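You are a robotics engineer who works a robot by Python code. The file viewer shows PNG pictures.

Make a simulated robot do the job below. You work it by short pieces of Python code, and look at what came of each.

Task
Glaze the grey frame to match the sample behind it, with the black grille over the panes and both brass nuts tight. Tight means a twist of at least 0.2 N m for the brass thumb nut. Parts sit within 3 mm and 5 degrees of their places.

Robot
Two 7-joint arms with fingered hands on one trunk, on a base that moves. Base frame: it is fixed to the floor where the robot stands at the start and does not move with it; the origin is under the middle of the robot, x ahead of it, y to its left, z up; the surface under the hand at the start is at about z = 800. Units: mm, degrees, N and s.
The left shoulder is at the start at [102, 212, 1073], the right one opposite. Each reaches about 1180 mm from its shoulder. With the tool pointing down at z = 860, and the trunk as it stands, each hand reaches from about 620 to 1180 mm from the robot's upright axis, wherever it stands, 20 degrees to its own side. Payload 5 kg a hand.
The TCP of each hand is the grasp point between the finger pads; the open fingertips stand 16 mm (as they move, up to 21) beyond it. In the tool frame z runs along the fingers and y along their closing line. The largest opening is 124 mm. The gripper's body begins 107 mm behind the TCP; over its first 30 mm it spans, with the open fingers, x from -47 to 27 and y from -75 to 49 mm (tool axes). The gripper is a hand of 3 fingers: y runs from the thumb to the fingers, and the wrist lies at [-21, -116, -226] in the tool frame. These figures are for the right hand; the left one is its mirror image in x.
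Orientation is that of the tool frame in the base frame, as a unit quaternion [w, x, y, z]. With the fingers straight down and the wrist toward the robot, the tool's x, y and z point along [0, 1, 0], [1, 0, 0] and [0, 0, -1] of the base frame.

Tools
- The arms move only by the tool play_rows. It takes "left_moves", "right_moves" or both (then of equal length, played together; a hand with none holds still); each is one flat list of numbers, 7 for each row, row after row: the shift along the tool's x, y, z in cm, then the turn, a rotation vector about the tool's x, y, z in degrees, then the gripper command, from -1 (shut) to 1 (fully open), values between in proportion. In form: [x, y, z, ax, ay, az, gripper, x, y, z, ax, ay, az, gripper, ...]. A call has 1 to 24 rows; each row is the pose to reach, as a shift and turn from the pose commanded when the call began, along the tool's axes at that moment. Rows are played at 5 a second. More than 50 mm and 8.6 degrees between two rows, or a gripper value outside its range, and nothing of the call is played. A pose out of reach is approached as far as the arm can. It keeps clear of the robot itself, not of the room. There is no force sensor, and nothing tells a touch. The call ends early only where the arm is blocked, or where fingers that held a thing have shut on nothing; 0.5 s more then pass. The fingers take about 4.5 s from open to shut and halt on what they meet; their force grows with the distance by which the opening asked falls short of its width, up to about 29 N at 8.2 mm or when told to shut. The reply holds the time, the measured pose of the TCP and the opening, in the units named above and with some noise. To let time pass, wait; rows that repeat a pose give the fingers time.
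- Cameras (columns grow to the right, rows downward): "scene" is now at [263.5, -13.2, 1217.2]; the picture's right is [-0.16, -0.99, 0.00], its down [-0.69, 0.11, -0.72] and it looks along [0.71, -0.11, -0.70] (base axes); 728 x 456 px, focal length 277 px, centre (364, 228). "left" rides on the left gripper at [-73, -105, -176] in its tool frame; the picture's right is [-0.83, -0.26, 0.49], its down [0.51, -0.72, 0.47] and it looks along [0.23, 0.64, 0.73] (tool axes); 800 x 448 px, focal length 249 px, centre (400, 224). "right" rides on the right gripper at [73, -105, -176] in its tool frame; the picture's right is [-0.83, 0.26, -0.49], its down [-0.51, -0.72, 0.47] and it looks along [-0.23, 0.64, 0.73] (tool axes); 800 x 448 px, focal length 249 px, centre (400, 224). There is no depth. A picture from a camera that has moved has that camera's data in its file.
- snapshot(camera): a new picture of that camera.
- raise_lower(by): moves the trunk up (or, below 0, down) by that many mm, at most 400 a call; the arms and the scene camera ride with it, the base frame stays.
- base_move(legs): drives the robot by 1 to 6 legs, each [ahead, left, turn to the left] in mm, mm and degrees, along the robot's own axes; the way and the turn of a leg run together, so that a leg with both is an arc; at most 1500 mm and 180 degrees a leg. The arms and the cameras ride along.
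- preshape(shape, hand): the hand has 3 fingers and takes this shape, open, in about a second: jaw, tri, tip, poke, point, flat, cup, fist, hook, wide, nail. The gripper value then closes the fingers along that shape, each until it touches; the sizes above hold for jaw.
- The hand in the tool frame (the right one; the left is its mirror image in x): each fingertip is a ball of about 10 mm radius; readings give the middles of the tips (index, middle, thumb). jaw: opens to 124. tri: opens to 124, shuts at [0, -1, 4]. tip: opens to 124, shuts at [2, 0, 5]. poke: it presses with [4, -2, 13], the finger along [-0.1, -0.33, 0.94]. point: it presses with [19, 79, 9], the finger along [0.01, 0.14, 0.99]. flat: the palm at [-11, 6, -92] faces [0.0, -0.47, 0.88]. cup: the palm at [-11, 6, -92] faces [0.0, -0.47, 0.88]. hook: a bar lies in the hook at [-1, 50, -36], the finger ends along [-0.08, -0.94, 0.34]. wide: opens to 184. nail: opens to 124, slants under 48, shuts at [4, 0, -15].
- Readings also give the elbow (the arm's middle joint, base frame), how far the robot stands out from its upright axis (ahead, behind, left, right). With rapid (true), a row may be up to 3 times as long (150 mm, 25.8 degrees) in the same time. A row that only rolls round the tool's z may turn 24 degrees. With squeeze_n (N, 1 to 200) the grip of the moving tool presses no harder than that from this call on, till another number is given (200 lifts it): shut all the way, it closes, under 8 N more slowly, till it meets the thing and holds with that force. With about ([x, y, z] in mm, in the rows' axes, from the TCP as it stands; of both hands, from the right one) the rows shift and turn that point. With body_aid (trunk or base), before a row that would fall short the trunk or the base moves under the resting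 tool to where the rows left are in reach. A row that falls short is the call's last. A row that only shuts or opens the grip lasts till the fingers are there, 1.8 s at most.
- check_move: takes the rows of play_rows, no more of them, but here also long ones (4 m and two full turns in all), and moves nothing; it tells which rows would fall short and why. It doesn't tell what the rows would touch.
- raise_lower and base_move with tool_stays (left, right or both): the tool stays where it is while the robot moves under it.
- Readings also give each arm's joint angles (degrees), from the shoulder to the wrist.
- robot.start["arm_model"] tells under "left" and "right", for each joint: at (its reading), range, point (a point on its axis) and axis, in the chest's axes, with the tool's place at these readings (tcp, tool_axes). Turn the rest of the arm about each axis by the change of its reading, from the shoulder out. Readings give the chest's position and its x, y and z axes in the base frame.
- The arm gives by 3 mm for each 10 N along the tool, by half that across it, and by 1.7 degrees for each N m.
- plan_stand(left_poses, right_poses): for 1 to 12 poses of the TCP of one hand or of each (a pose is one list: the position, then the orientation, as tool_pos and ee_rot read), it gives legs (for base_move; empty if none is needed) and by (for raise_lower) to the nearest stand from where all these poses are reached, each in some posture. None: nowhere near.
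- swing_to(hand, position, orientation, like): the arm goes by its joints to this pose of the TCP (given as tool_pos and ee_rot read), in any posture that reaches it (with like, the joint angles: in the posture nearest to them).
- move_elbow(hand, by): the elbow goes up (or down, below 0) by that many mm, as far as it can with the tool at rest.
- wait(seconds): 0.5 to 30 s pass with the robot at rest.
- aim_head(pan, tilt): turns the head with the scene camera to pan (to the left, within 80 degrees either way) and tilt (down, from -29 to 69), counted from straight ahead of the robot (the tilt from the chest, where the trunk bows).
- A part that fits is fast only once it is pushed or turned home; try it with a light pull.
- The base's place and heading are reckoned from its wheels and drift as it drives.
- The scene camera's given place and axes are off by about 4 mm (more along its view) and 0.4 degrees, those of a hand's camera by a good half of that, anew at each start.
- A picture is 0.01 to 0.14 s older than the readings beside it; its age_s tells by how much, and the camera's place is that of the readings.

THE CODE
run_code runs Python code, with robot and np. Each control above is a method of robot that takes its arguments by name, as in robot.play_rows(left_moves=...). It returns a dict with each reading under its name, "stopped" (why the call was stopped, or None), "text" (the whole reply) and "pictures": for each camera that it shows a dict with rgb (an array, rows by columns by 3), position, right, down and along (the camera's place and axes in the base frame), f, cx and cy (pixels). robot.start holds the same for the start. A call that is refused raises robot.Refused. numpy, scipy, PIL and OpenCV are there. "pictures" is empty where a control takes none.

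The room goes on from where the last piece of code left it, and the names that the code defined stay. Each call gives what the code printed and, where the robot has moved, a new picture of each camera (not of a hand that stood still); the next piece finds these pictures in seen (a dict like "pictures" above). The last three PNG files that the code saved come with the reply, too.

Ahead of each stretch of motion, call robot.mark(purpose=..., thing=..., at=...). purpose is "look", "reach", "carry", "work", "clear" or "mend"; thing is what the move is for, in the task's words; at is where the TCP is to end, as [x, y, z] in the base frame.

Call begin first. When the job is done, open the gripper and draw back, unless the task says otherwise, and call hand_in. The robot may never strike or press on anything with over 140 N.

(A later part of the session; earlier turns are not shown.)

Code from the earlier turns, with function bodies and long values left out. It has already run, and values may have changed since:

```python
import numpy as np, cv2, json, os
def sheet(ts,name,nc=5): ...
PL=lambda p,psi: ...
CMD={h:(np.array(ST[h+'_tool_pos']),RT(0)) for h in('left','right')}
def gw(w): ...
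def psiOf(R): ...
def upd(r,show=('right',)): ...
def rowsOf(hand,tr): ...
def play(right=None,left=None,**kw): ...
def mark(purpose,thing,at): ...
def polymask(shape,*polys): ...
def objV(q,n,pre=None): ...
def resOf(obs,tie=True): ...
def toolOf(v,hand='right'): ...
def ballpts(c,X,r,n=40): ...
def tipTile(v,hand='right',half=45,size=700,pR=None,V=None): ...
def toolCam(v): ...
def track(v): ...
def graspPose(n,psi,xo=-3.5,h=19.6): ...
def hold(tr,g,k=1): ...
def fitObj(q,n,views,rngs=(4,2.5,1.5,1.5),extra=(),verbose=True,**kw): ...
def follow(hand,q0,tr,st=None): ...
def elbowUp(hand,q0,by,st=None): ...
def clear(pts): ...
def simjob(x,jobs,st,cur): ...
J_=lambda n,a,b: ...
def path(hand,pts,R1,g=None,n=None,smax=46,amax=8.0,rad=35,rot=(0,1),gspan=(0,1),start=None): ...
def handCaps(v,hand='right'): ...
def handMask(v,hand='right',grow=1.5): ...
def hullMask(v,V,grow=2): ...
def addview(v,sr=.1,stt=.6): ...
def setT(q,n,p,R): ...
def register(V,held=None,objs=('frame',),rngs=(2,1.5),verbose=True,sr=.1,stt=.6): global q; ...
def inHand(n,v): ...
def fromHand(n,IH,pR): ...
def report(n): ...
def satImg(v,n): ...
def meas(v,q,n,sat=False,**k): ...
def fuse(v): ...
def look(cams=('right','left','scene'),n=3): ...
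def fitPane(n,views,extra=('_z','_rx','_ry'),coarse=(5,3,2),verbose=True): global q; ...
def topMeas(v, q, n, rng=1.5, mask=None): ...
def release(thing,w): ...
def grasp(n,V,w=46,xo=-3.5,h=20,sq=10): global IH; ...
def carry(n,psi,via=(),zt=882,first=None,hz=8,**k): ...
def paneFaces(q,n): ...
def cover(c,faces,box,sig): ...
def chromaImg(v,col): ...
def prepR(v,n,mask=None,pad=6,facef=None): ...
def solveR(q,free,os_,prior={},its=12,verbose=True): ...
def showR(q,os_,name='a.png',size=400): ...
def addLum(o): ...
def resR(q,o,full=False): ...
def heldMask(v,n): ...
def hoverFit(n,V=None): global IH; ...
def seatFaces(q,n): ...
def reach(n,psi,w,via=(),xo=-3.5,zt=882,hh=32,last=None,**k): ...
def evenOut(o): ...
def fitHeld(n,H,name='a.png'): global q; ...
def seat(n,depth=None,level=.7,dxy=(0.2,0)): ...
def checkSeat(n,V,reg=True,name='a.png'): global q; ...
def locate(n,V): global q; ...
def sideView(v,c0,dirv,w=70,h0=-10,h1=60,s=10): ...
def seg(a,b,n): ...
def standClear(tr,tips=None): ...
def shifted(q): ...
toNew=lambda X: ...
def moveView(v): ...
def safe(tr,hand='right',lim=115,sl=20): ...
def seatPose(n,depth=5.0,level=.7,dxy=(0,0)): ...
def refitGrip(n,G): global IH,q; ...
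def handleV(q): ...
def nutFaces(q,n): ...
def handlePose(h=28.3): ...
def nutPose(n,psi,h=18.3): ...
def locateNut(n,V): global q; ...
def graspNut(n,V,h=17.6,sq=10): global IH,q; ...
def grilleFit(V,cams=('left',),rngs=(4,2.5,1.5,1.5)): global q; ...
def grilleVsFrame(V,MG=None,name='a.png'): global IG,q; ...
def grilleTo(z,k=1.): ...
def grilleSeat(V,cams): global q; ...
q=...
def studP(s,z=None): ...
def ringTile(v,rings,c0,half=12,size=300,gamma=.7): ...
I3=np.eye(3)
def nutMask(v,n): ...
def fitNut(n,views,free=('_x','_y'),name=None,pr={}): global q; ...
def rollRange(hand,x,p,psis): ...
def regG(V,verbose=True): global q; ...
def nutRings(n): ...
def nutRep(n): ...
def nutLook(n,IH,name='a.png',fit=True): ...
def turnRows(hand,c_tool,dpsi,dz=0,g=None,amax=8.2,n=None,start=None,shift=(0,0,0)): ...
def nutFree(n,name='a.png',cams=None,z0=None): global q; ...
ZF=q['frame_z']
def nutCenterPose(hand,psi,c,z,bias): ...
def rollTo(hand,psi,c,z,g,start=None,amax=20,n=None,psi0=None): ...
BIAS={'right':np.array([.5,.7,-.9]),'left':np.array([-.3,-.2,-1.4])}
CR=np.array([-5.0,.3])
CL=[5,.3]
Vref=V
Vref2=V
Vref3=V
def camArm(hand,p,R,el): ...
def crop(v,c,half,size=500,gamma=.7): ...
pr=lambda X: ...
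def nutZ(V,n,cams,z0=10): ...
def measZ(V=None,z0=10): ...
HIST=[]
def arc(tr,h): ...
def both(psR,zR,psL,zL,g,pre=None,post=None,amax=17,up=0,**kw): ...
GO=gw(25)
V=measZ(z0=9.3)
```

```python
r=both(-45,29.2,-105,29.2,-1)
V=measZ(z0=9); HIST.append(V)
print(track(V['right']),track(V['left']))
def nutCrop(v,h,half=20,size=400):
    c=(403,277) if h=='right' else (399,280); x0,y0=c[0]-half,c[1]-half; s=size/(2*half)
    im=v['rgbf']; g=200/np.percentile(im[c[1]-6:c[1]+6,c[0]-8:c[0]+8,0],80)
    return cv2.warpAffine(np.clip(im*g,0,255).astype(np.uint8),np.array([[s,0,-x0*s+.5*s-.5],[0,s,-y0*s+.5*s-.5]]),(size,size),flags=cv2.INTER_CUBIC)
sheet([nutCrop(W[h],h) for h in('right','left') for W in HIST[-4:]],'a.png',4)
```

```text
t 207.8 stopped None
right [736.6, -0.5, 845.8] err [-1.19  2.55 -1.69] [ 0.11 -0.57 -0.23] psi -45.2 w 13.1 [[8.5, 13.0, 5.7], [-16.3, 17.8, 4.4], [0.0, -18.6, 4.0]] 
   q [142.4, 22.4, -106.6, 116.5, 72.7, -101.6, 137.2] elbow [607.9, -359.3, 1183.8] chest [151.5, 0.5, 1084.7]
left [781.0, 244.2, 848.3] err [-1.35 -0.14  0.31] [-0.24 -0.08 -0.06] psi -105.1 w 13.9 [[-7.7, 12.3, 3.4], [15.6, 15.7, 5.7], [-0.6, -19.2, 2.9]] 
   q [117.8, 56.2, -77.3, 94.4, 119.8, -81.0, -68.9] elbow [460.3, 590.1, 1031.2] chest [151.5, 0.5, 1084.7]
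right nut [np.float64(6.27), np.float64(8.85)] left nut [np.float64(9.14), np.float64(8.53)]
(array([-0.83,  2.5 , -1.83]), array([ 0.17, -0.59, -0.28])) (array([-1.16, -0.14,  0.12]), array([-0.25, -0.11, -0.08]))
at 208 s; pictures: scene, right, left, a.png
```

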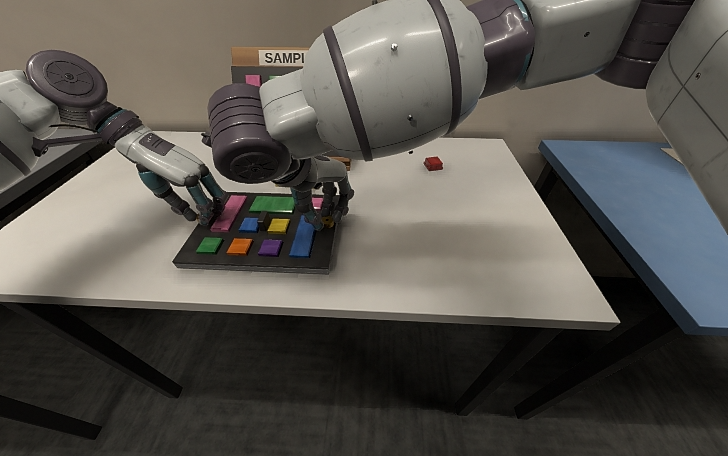

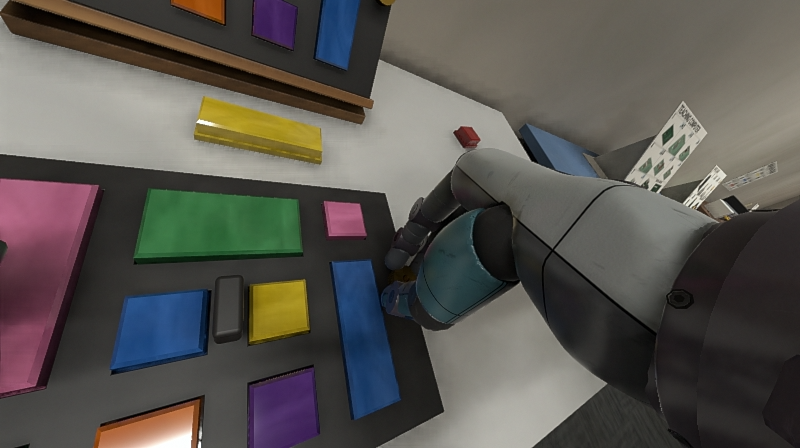

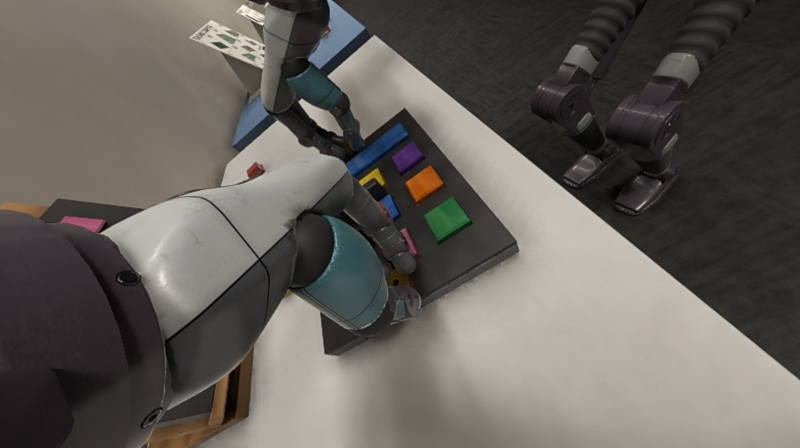

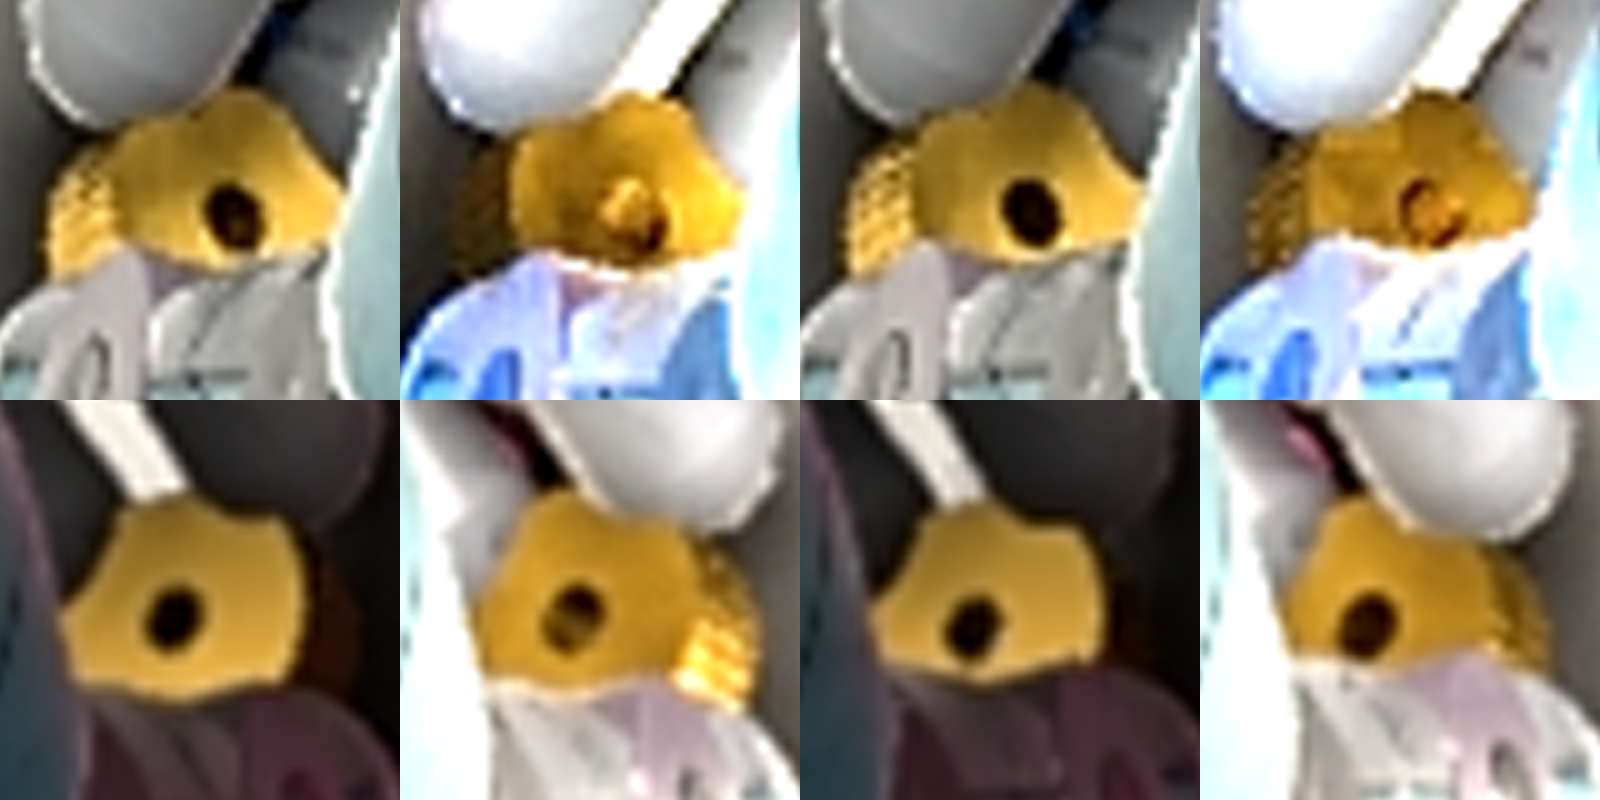

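```python
r=both(122,29.2,40,28.7,GO,pre=GO,post=-1,up=1.6)
V=look(n=5); regG(V,True); V=measZ(V,z0=8.8); HIST.append(V)
for W in (Vref,Vref2,HIST[0],HIST[2],V):
    v=W['scene']; print([round(q[k],2) for k in q if k.startswith(str(v['id'])+'_') or k.startswith('j'+str(v['id'])+'_')])
```

```text
t 213.3 stopped None
right [729.6, -7.8, 845.8] err [-0.78  1.9  -1.69] [ 0.16 -0.55  0.05] psi 122.0 w 17.1 [[7.4, 14.0, 4.4], [-16.1, 17.0, 3.8], [0.5, -20.4, 3.0]] 
   q [127.5, 37.1, -91.1, 99.3, 123.4, -71.4, -65.6] elbow [571.3, -472.6, 1076.8] chest [151.1, -1.0, 1085.0]
left [790.1, 238.8, 846.8] err [ 0.01  0.06 -0.69] [ 0.06 -0.15 -0.31] psi 39.7 w 15.9 [[-9.8, 13.4, 5.1], [15.6, 16.4, 4.5], [1.8, -21.1, 3.4]] 
   q [121.4, 53.1, -83.7, 120.4, 51.9, -102.7, 101.6] elbow [482.9, 574.5, 1045.9] chest [151.1, -1.0, 1085.0]
reg V84right [78, 67] [-0.09  0.01  0.03 -0.57  0.51 -0.2 ] mad 0.09
reg V84left [242, 0] [ 0.08 -0.07 -0.01 -0.27  0.11  1.09] mad 0.07
reg V84scene [45, 75] [-0.02  0.   -0.01  0.01  0.06  0.  ] mad 0.12
right nut [np.float64(8.74), np.float64(9.55)] left nut [np.float64(9.11), np.float64(8.99)]
[np.float64(-0.01), np.float64(-0.01), np.float64(-0.01), np.float64(0.06), np.float64(-0.01), np.float64(-0.02)]
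[np.float64(-0.02), np.float64(-0.02), np.float64(-0.01), np.float64(0.07), np.float64(-0.01), np.float64(-0.02)]
[np.float64(-0.02), np.float64(0.0), np.float64(-0.0), np.float64(0.07), np.float64(-0.01), np.float64(-0.0)]
[np.float64(-0.02), np.float64(0.01), np.float64(0.0), np.float64(0.08), np.float64(-0.01), np.float64(0.01)]
[np.float64(-0.02), np.float64(0.01), np.float64(0.0), np.float64(0.06), np.float64(-0.01), np.float64(0.0)]
at 213 s; pictures: scene, right, left
```

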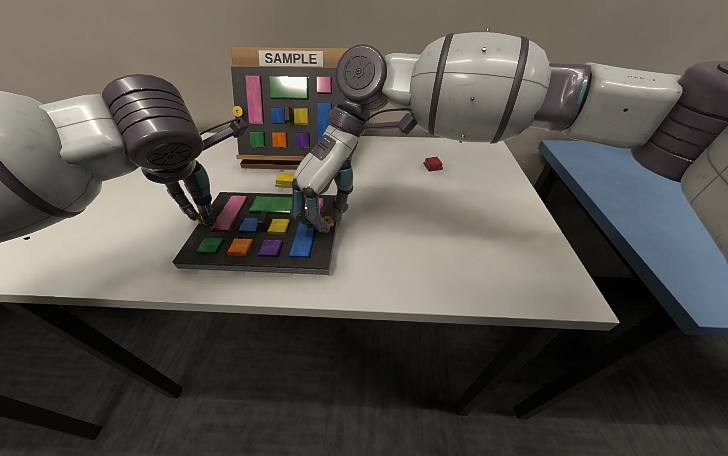

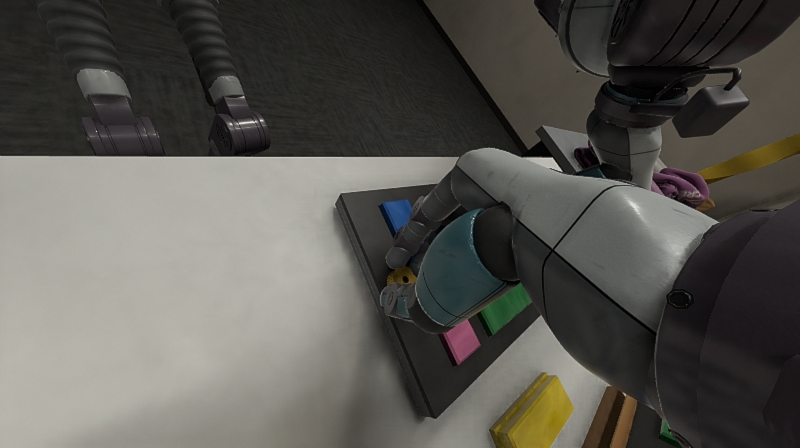

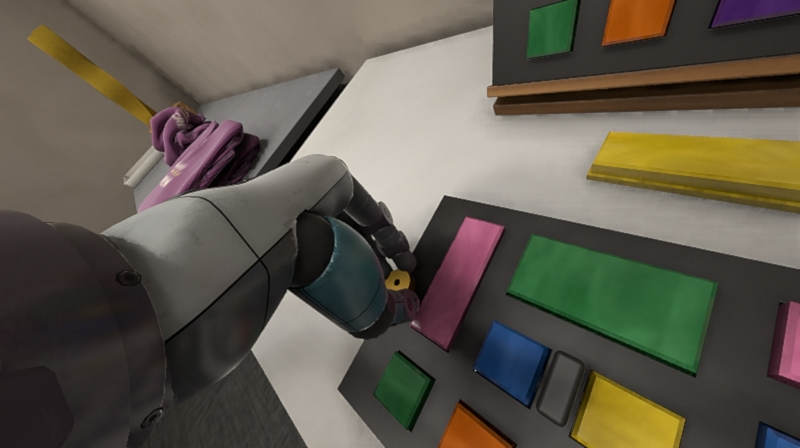

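```python
BIAS['right']=np.array([.1,1.1,-.9])
r=both(-45,29.2,-105,28.8,-1)
V=measZ(z0=8.5); HIST.append(V)
print(track(V['right']),track(V['left']))
sheet([nutCrop(W[h],h) for h in('right','left') for W in HIST[-4:]],'a.png',4)
```

```text
t 216.2 stopped None
right [738.2, -1.4, 847.7] err [0.01 2.05 0.21] [ 0.07 -0.47 -0.33] psi -45.3 w 13.4 [[9.2, 13.4, 3.6], [-15.7, 16.3, 5.0], [0.1, -19.3, 4.3]] 
   q [140.9, 22.8, -105.1, 116.2, 72.0, -103.1, 136.6] elbow [610.0, -366.0, 1174.2] chest [151.4, -0.9, 1084.7]
left [781.4, 243.7, 845.7] err [-0.95 -0.64 -1.89] [-0.26 -0.2   0.07] psi -104.9 w 16.9 [[-8.9, 12.3, 4.5], [15.8, 16.1, 4.6], [0.5, -19.8, 2.8]] 
   q [118.1, 56.2, -78.1, 94.3, 120.0, -80.6, -69.0] elbow [459.9, 591.3, 1035.2] chest [151.4, -0.9, 1084.7]
right nut [np.float64(6.21), np.float64(8.39)] left nut [np.float64(8.82), np.float64(8.32)]
(array([ 0.21,  1.89, -0.06]), array([ 0.07, -0.46, -0.37])) (array([-1.1 , -0.73, -1.67]), array([-0.24, -0.12,  0.02]))
at 216 s; pictures: scene, right, left, a.png
```

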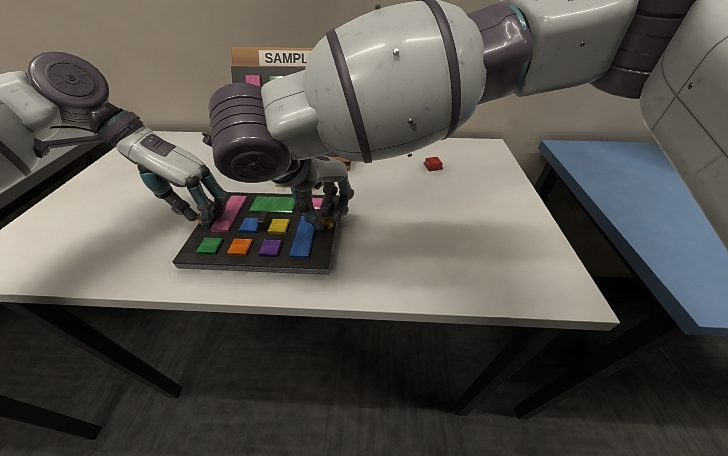

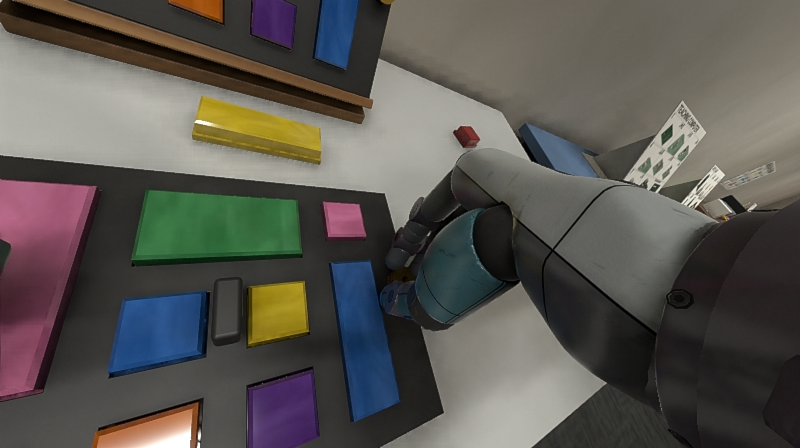

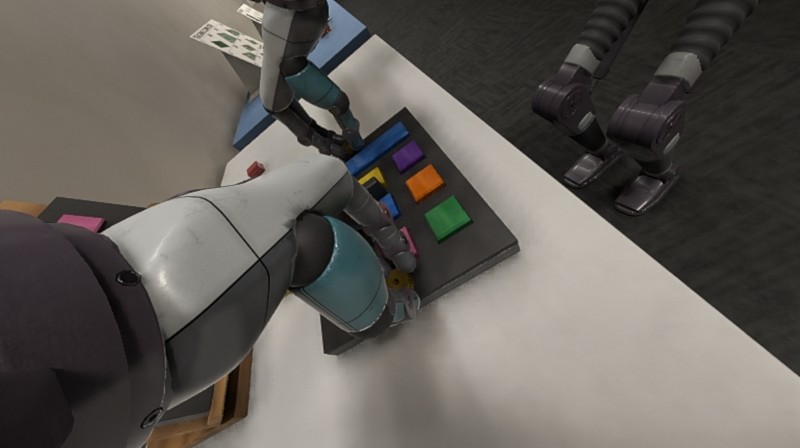

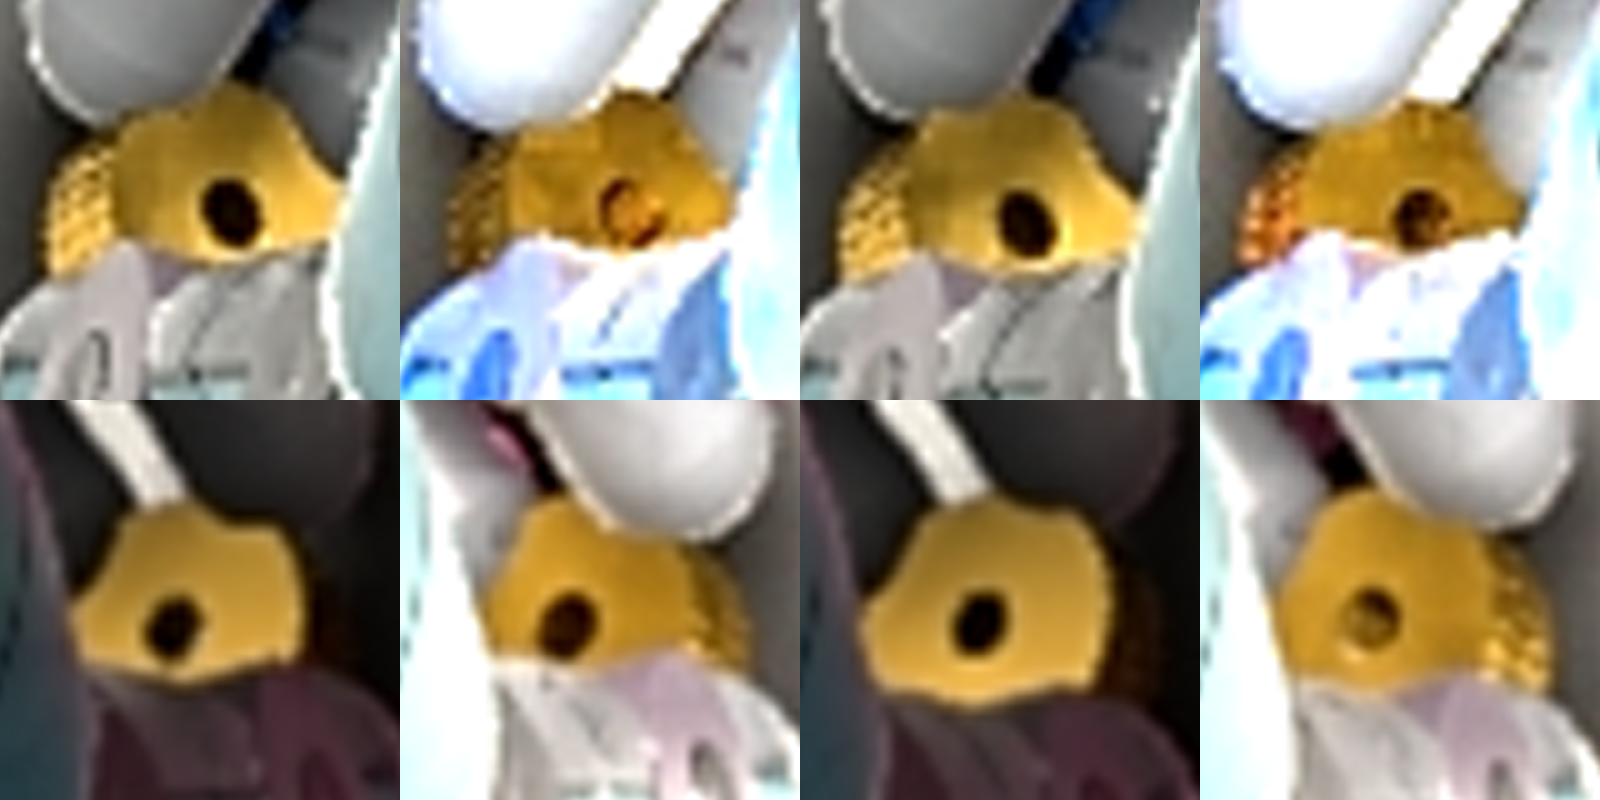

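```python
r=both(122,29.0,40,28.7,GO,pre=GO,post=-1,up=1.6)
V=measZ(z0=8.3); HIST.append(V)
```

```text
t 221.7 stopped None
right [730.9, -8.9, 844.9] err [ 0.12  1.2  -2.39] [ 0.17 -0.19 -0.2 ] psi 121.8 w 17.2 [[9.5, 15.4, 3.5], [-16.4, 19.2, 3.5], [0.4, -18.0, 2.8]] 
   q [126.8, 37.1, -90.0, 99.2, 122.8, -72.1, -65.0] elbow [569.4, -469.2, 1073.5] chest [150.3, -0.4, 1084.5]
left [790.4, 240.6, 845.8] err [ 0.31  1.86 -1.69] [-0.15 -0.06 -0.05] psi 39.9 w 15.8 [[-8.9, 12.3, 4.5], [16.0, 15.6, 4.9], [0.7, -20.8, 3.4]] 
   q [123.1, 53.3, -85.5, 120.3, 52.8, -101.7, 102.1] elbow [483.7, 576.2, 1056.3] chest [150.3, -0.4, 1084.5]
right nut [np.float64(8.34), np.float64(8.84)] left nut [np.float64(8.7), np.float64(8.39)]
at 222 s; pictures: scene, right, left
```

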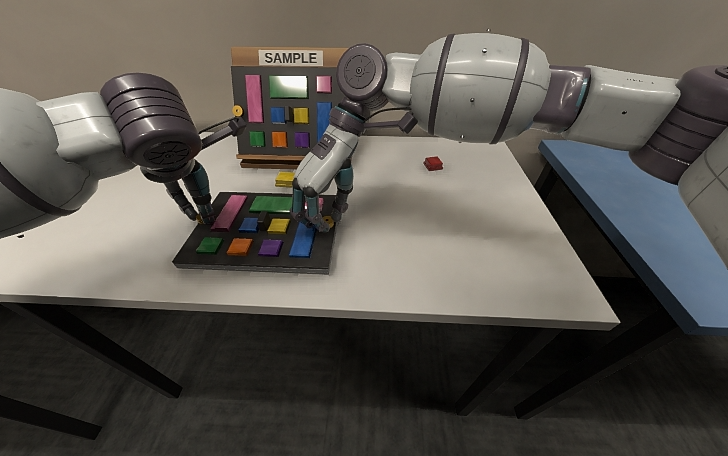

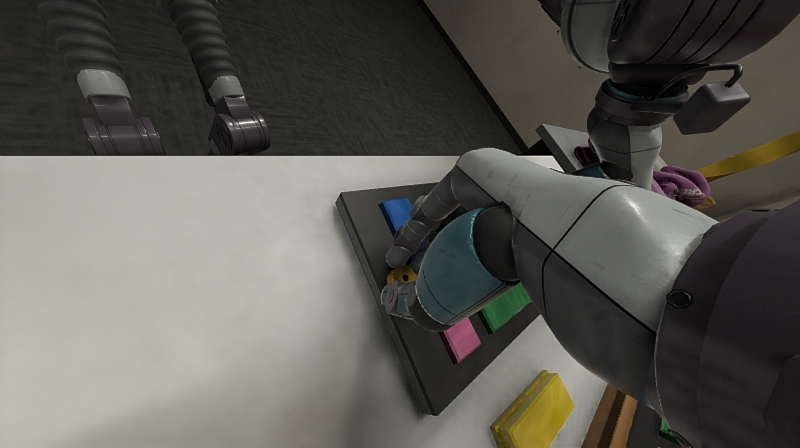

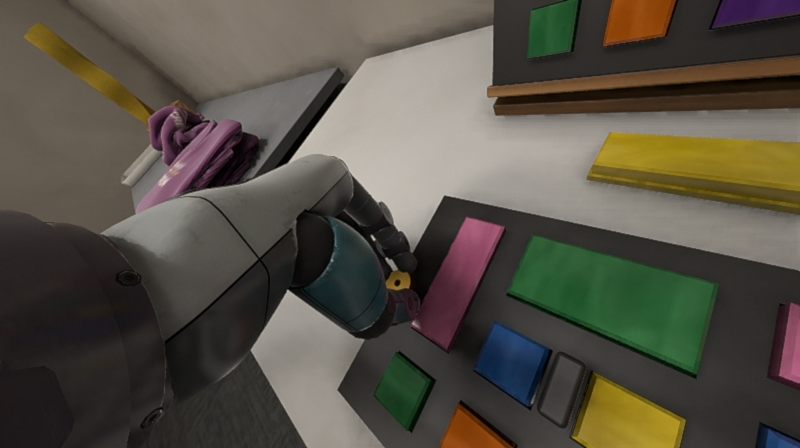

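```python
r=both(-45,29.0,-105,28.8,-1)
V=measZ(z0=8); HIST.append(V)
print(track(V['right']),track(V['left']))
sheet([nutCrop(W[h],h) for h in('right','left') for W in HIST[-4:]],'a.png',4)
```

```text
t 224.6 stopped None
right [737.6, -1.9, 846.2] err [-0.59  1.55 -1.09] [ 0.47 -0.55 -0.23] psi -45.2 w 16.2 [[8.3, 14.2, 2.8], [-15.0, 17.7, 3.9], [0.6, -19.3, 2.8]] 
   q [140.7, 23.1, -105.0, 116.5, 71.6, -102.8, 136.5] elbow [610.3, -363.6, 1174.4] chest [151.0, 0.9, 1085.5]
left [780.8, 243.2, 847.2] err [-1.55 -1.14 -0.39] [-0.3  -0.54 -0.06] psi -105.1 w 15.2 [[-8.9, 12.3, 4.5], [16.7, 15.5, 5.2], [1.6, -20.5, 3.9]] 
   q [119.0, 56.3, -79.5, 94.4, 120.4, -79.8, -69.5] elbow [458.7, 593.0, 1040.1] chest [151.0, 0.9, 1085.5]
right nut [np.float64(5.51), np.float64(7.96)] left nut [np.float64(8.64), np.float64(6.76)]
(array([-0.18,  1.5 , -1.25]), array([ 0.44, -0.58, -0.2 ])) (array([-1.43, -1.4 , -0.48]), array([-0.34, -0.5 , -0.09]))
at 225 s; pictures: scene, right, left, a.png
```

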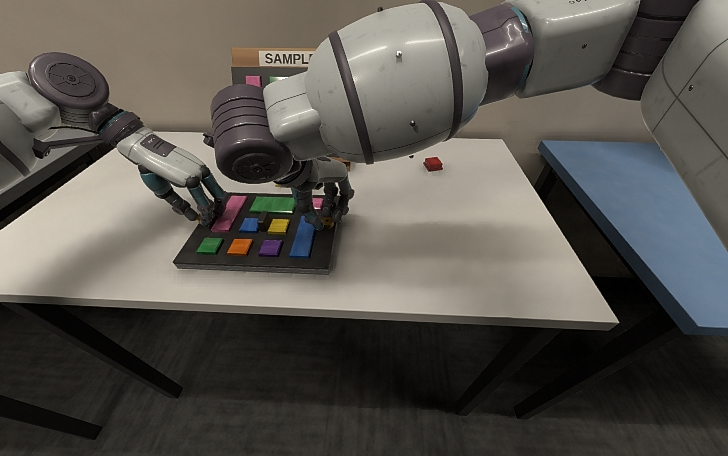

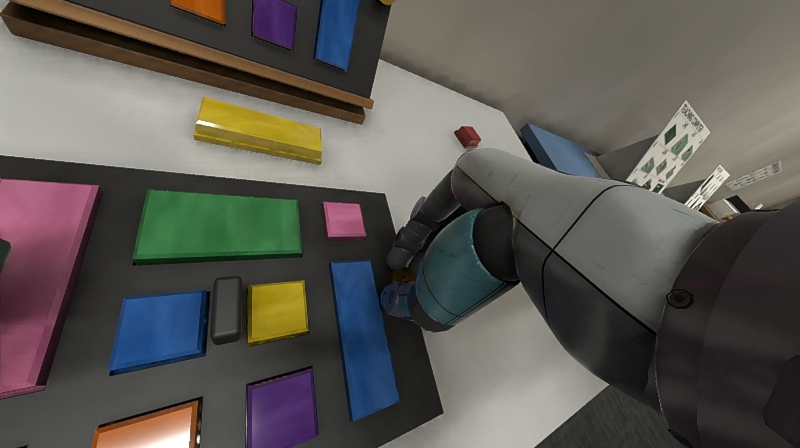

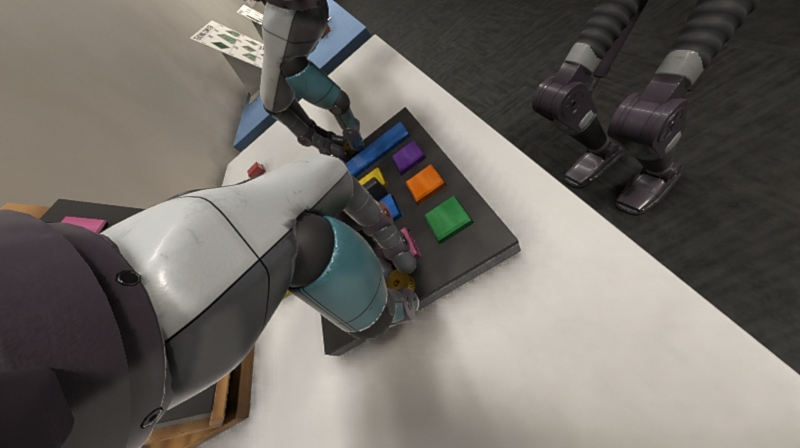

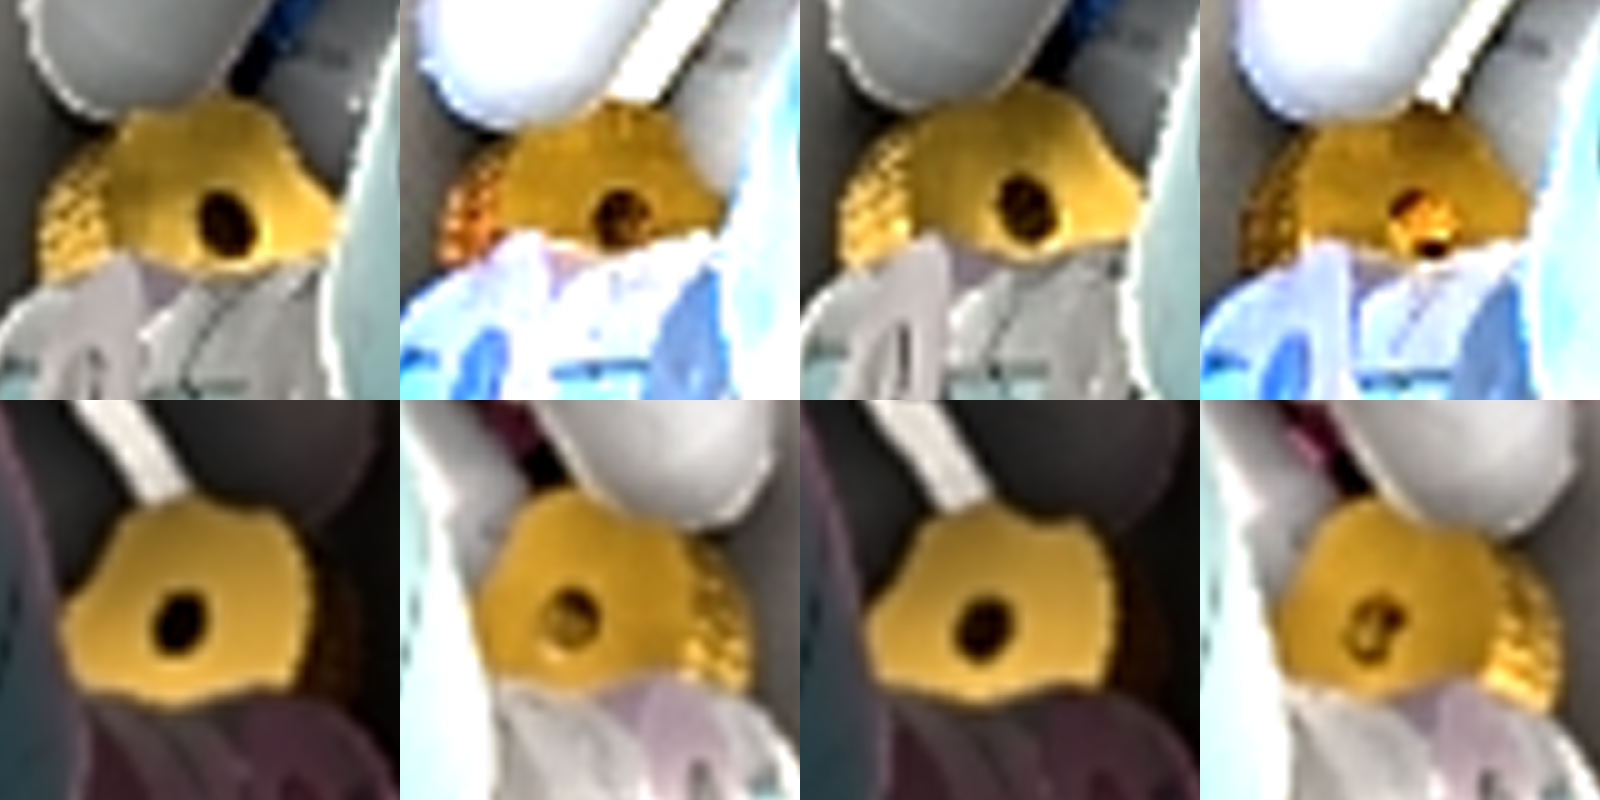

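```python
r=both(122,29.0,40,28.5,GO,pre=GO,post=-1,up=1.6)
V=measZ(z0=8); HIST.append(V)
```

```text
t 230.0 stopped None
right [730.9, -10.1, 848.0] err [ 0.12 -0.    0.71] [ 0.06 -0.22 -0.42] psi 121.6 w 15.7 [[8.4, 15.6, 5.6], [-15.4, 18.1, 4.5], [0.6, -19.3, 2.8]] 
   q [126.7, 37.0, -90.0, 99.1, 122.7, -72.1, -64.9] elbow [570.7, -470.8, 1074.6] chest [151.2, 0.8, 1085.7]
left [789.0, 238.7, 846.9] err [-1.09 -0.04 -0.39] [ 0.21 -0.1  -0.16] psi 39.8 w 15.1 [[-8.5, 13.9, 4.8], [15.8, 14.7, 5.2], [1.6, -20.5, 3.9]] 
   q [123.7, 53.2, -86.5, 120.4, 52.7, -101.5, 102.5] elbow [481.5, 576.3, 1057.7] chest [151.2, 0.8, 1085.7]
right nut [np.float64(7.27), np.float64(8.45)] left nut [np.float64(7.95), np.float64(7.89)]
at 230 s; pictures: scene, right, left
```

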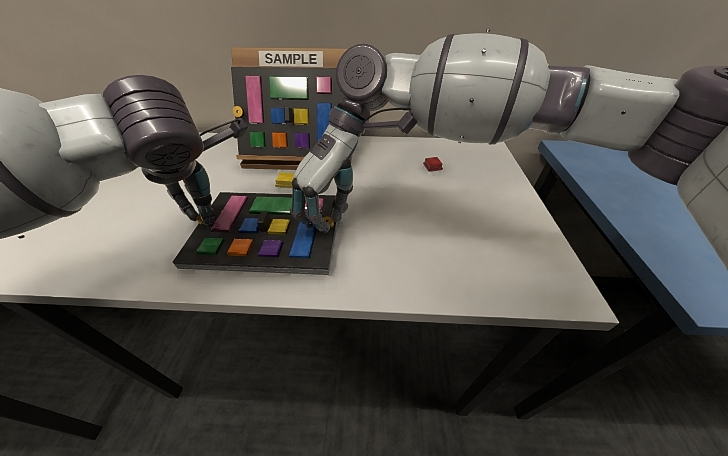

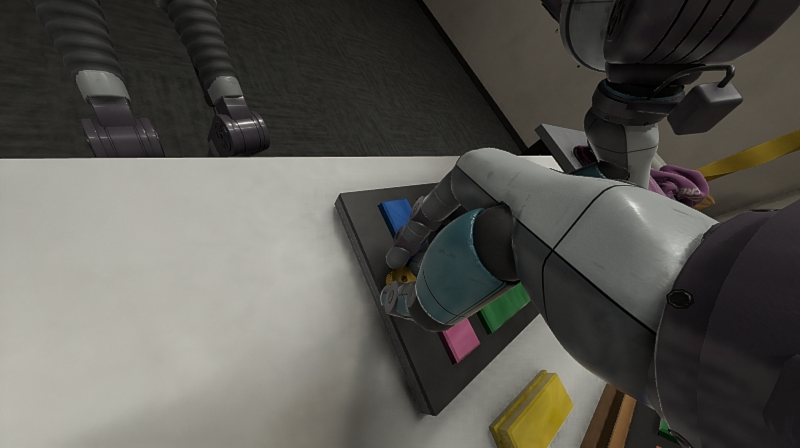

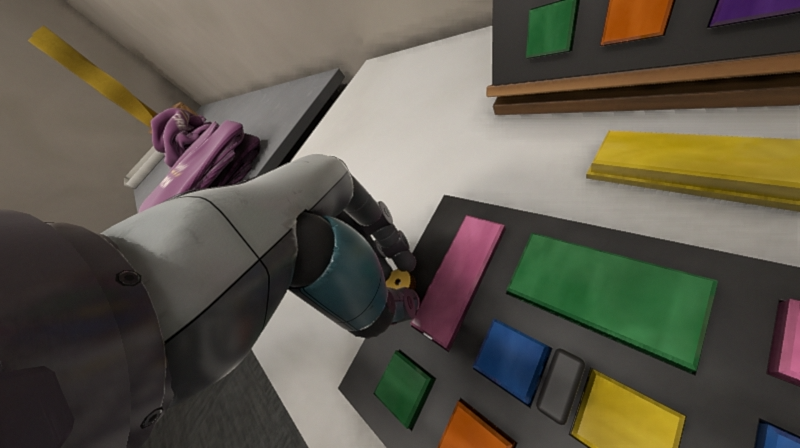

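```python
r=both(-45,28.6,-105,28.6,-1)
V=measZ(z0=7.5); HIST.append(V)
print(track(V['right']),track(V['left']))
sheet([nutCrop(W[h],h) for h in('right','left') for W in HIST[-4:]],'a.png',4)
```

```text
t 232.9 stopped None
right [738.9, -1.9, 846.9] err [0.71 1.55 0.01] [ 0.47 -0.55 -0.33] psi -45.3 w 14.2 [[9.8, 12.0, 4.1], [-16.1, 16.5, 5.3], [-0.1, -18.3, 4.3]] 
   q [140.9, 23.1, -105.0, 116.5, 71.8, -102.7, 136.6] elbow [608.8, -365.5, 1174.8] chest [151.2, 0.6, 1085.0]
left [781.6, 245.6, 846.5] err [-0.75  1.26 -0.89] [-0.26 -0.2  -0.4 ] psi -105.4 w 15.0 [[-8.5, 13.9, 4.8], [15.3, 15.4, 5.1], [1.9, -18.8, 2.5]] 
   q [119.7, 56.2, -80.2, 94.0, 120.9, -80.2, -69.9] elbow [461.0, 589.2, 1043.4] chest [151.2, 0.6, 1085.0]
right nut [np.float64(4.7), np.float64(7.37)] left nut [np.float64(7.59), np.float64(6.54)]
(array([0.79, 1.56, 0.2 ]), array([ 0.51, -0.6 , -0.23])) (array([-0.37,  0.8 , -0.68]), array([-0.21, -0.18, -0.38]))
at 233 s; pictures: scene, right, left, a.png
```

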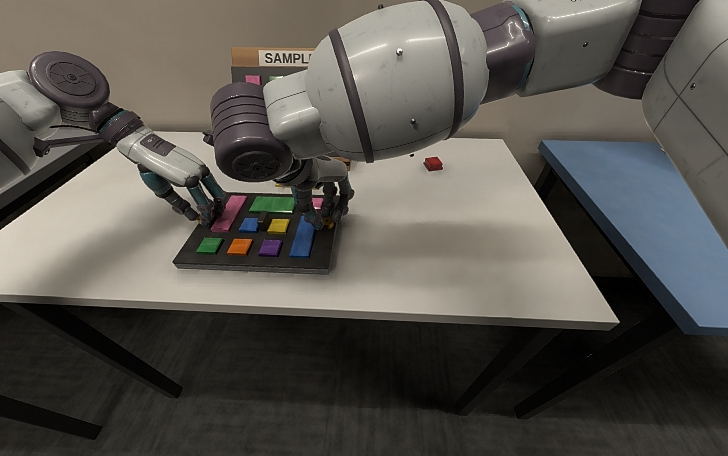

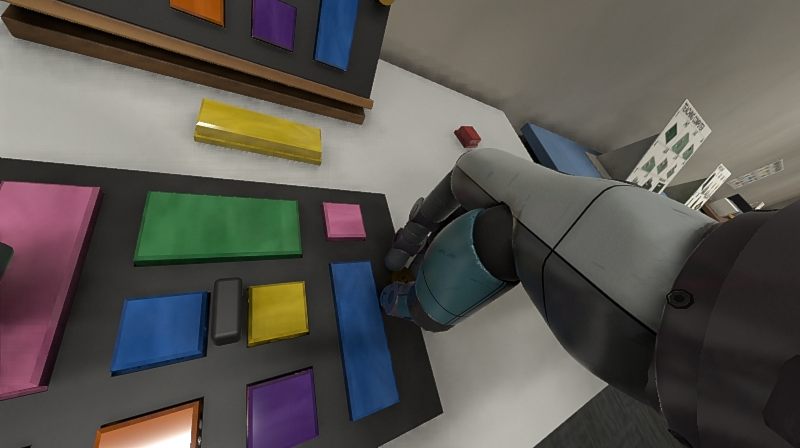

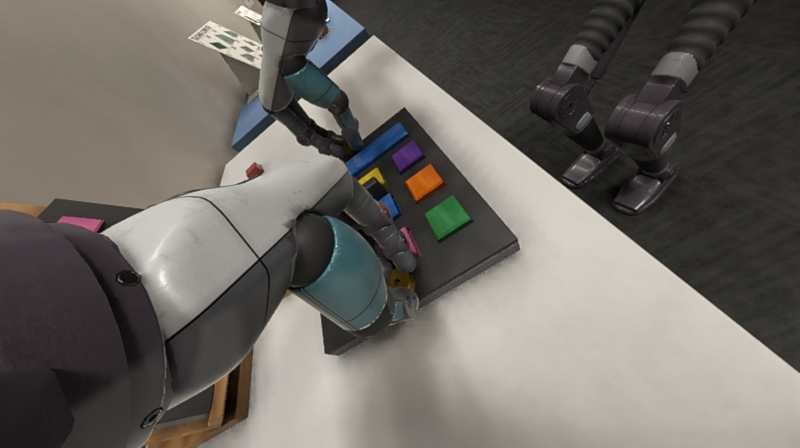

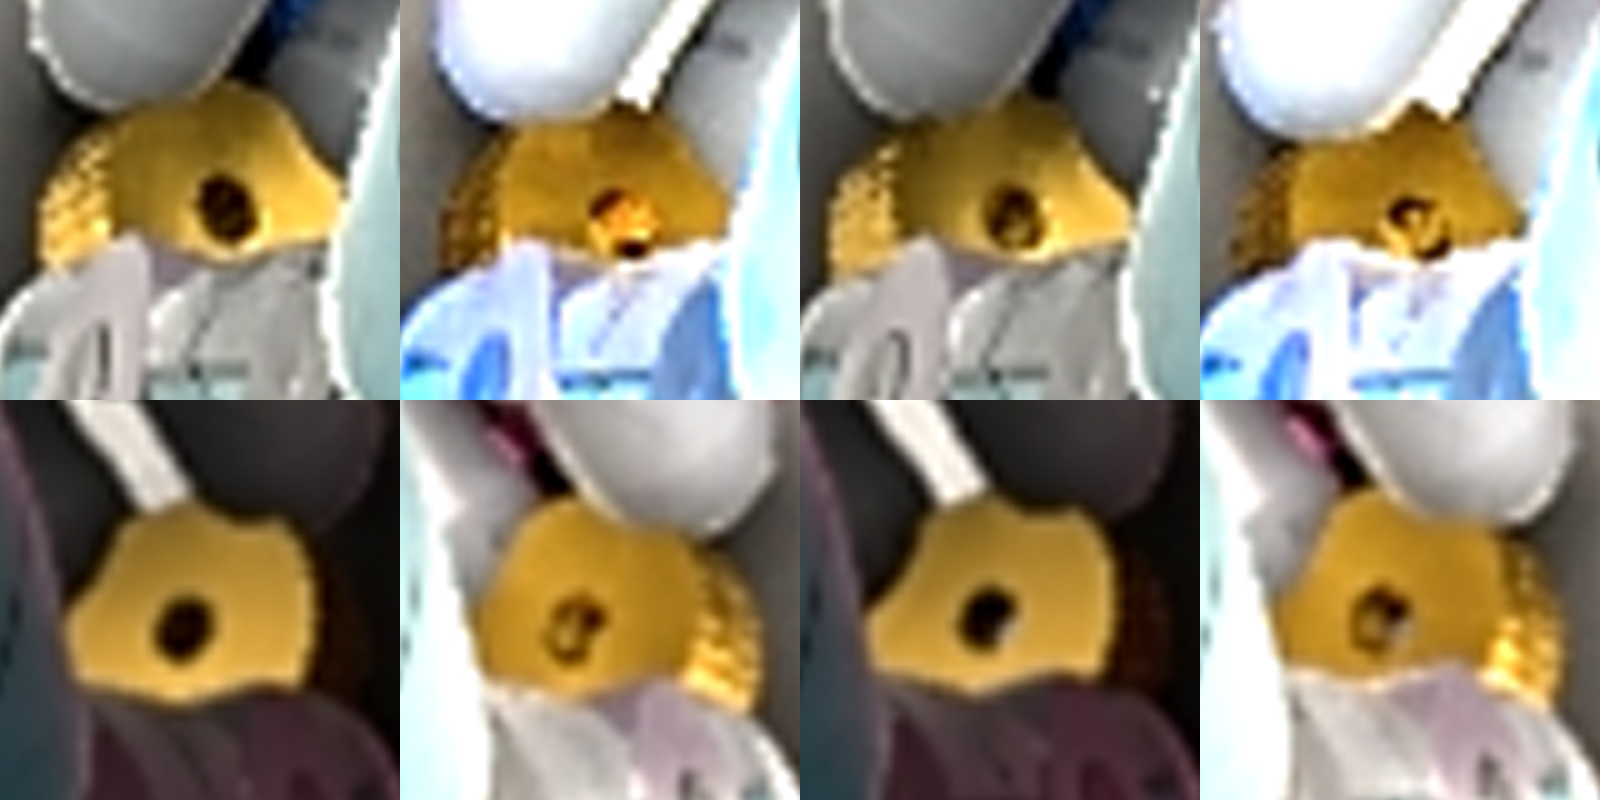

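```python
r=both(122,28.4,40,28.4,GO,pre=GO,post=-1,up=1.6)
V=measZ(z0=7.5); HIST.append(V)
```

```text
t 238.2 stopped None
right [729.7, -9.6, 845.9] err [-1.08  0.5  -0.79] [ 0.17 -0.19 -0.2 ] psi 121.8 w 16.5 [[8.9, 15.6, 4.6], [-16.1, 16.5, 5.3], [-0.3, -19.7, 3.7]] 
   q [127.4, 37.0, -90.8, 99.2, 123.4, -71.6, -65.3] elbow [572.7, -472.6, 1074.6] chest [151.7, -0.1, 1084.1]
left [789.7, 238.4, 846.5] err [-0.39 -0.34 -0.69] [-0.15 -0.06  0.05] psi 40.0 w 13.9 [[-8.4, 13.4, 4.6], [14.8, 14.6, 4.8], [2.4, -21.7, 2.8]] 
   q [125.4, 53.4, -88.2, 120.4, 53.6, -100.8, 103.3] elbow [481.2, 575.1, 1064.2] chest [151.7, -0.1, 1084.1]
right nut [np.float64(7.1), np.float64(7.83)] left nut [np.float64(7.14), np.float64(7.43)]
at 238 s; pictures: scene, right, left
```

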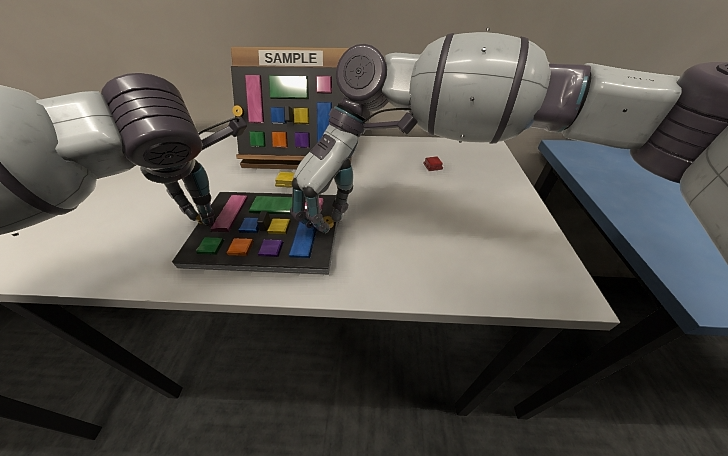

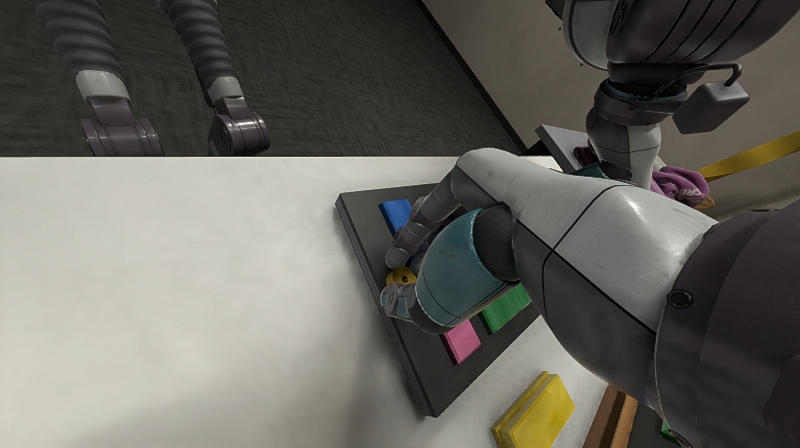

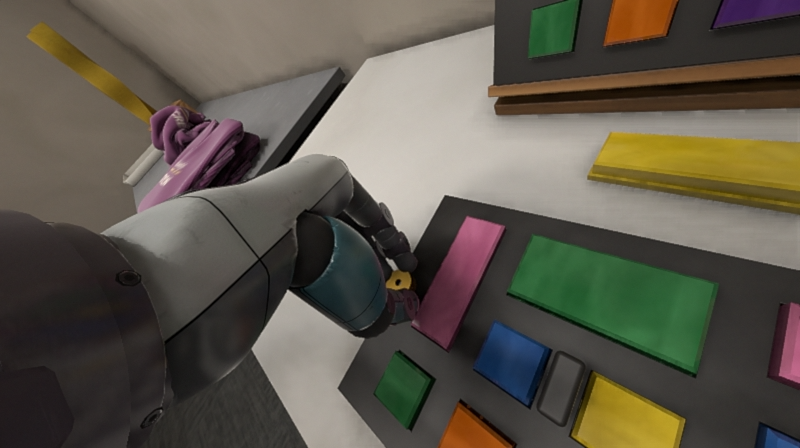

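```python
r=both(-45,28.4,-105,28.4,-1)
V=measZ(z0=7); HIST.append(V)
print(track(V['right']),track(V['left']))
sheet([nutCrop(W[h],h) for h in('right','left') for W in HIST[-4:]],'a.png',4)
```

```text
t 241.2 stopped None
right [738.6, -3.0, 846.1] err [ 0.41  0.45 -0.59] [-0.04 -0.51 -0.44] psi -45.4 w 16.1 [[7.7, 12.5, 4.1], [-16.4, 16.0, 3.7], [-0.3, -19.7, 3.7]] 
   q [140.5, 22.9, -105.3, 116.3, 71.5, -103.0, 136.7] elbow [610.8, -362.5, 1173.7] chest [151.0, -0.3, 1086.1]
left [783.5, 242.8, 845.5] err [ 1.15 -1.54 -1.69] [-0.51 -0.39 -0.06] psi -105.1 w 14.5 [[-7.7, 14.0, 4.7], [14.8, 14.6, 4.8], [1.4, -19.5, 2.8]] 
   q [120.7, 56.4, -82.3, 94.0, 121.7, -78.9, -70.5] elbow [461.1, 590.6, 1050.4] chest [151.0, -0.3, 1086.1]
right nut [np.float64(5.55), np.float64(6.96)] left nut [np.float64(6.7), np.float64(7.62)]
(array([ 0.9 ,  0.59, -0.82]), array([ 0.01, -0.64, -0.4 ])) (array([ 0.83, -1.52, -1.52]), array([-0.46, -0.34, -0.1 ]))
at 241 s; pictures: scene, right, left, a.png
```

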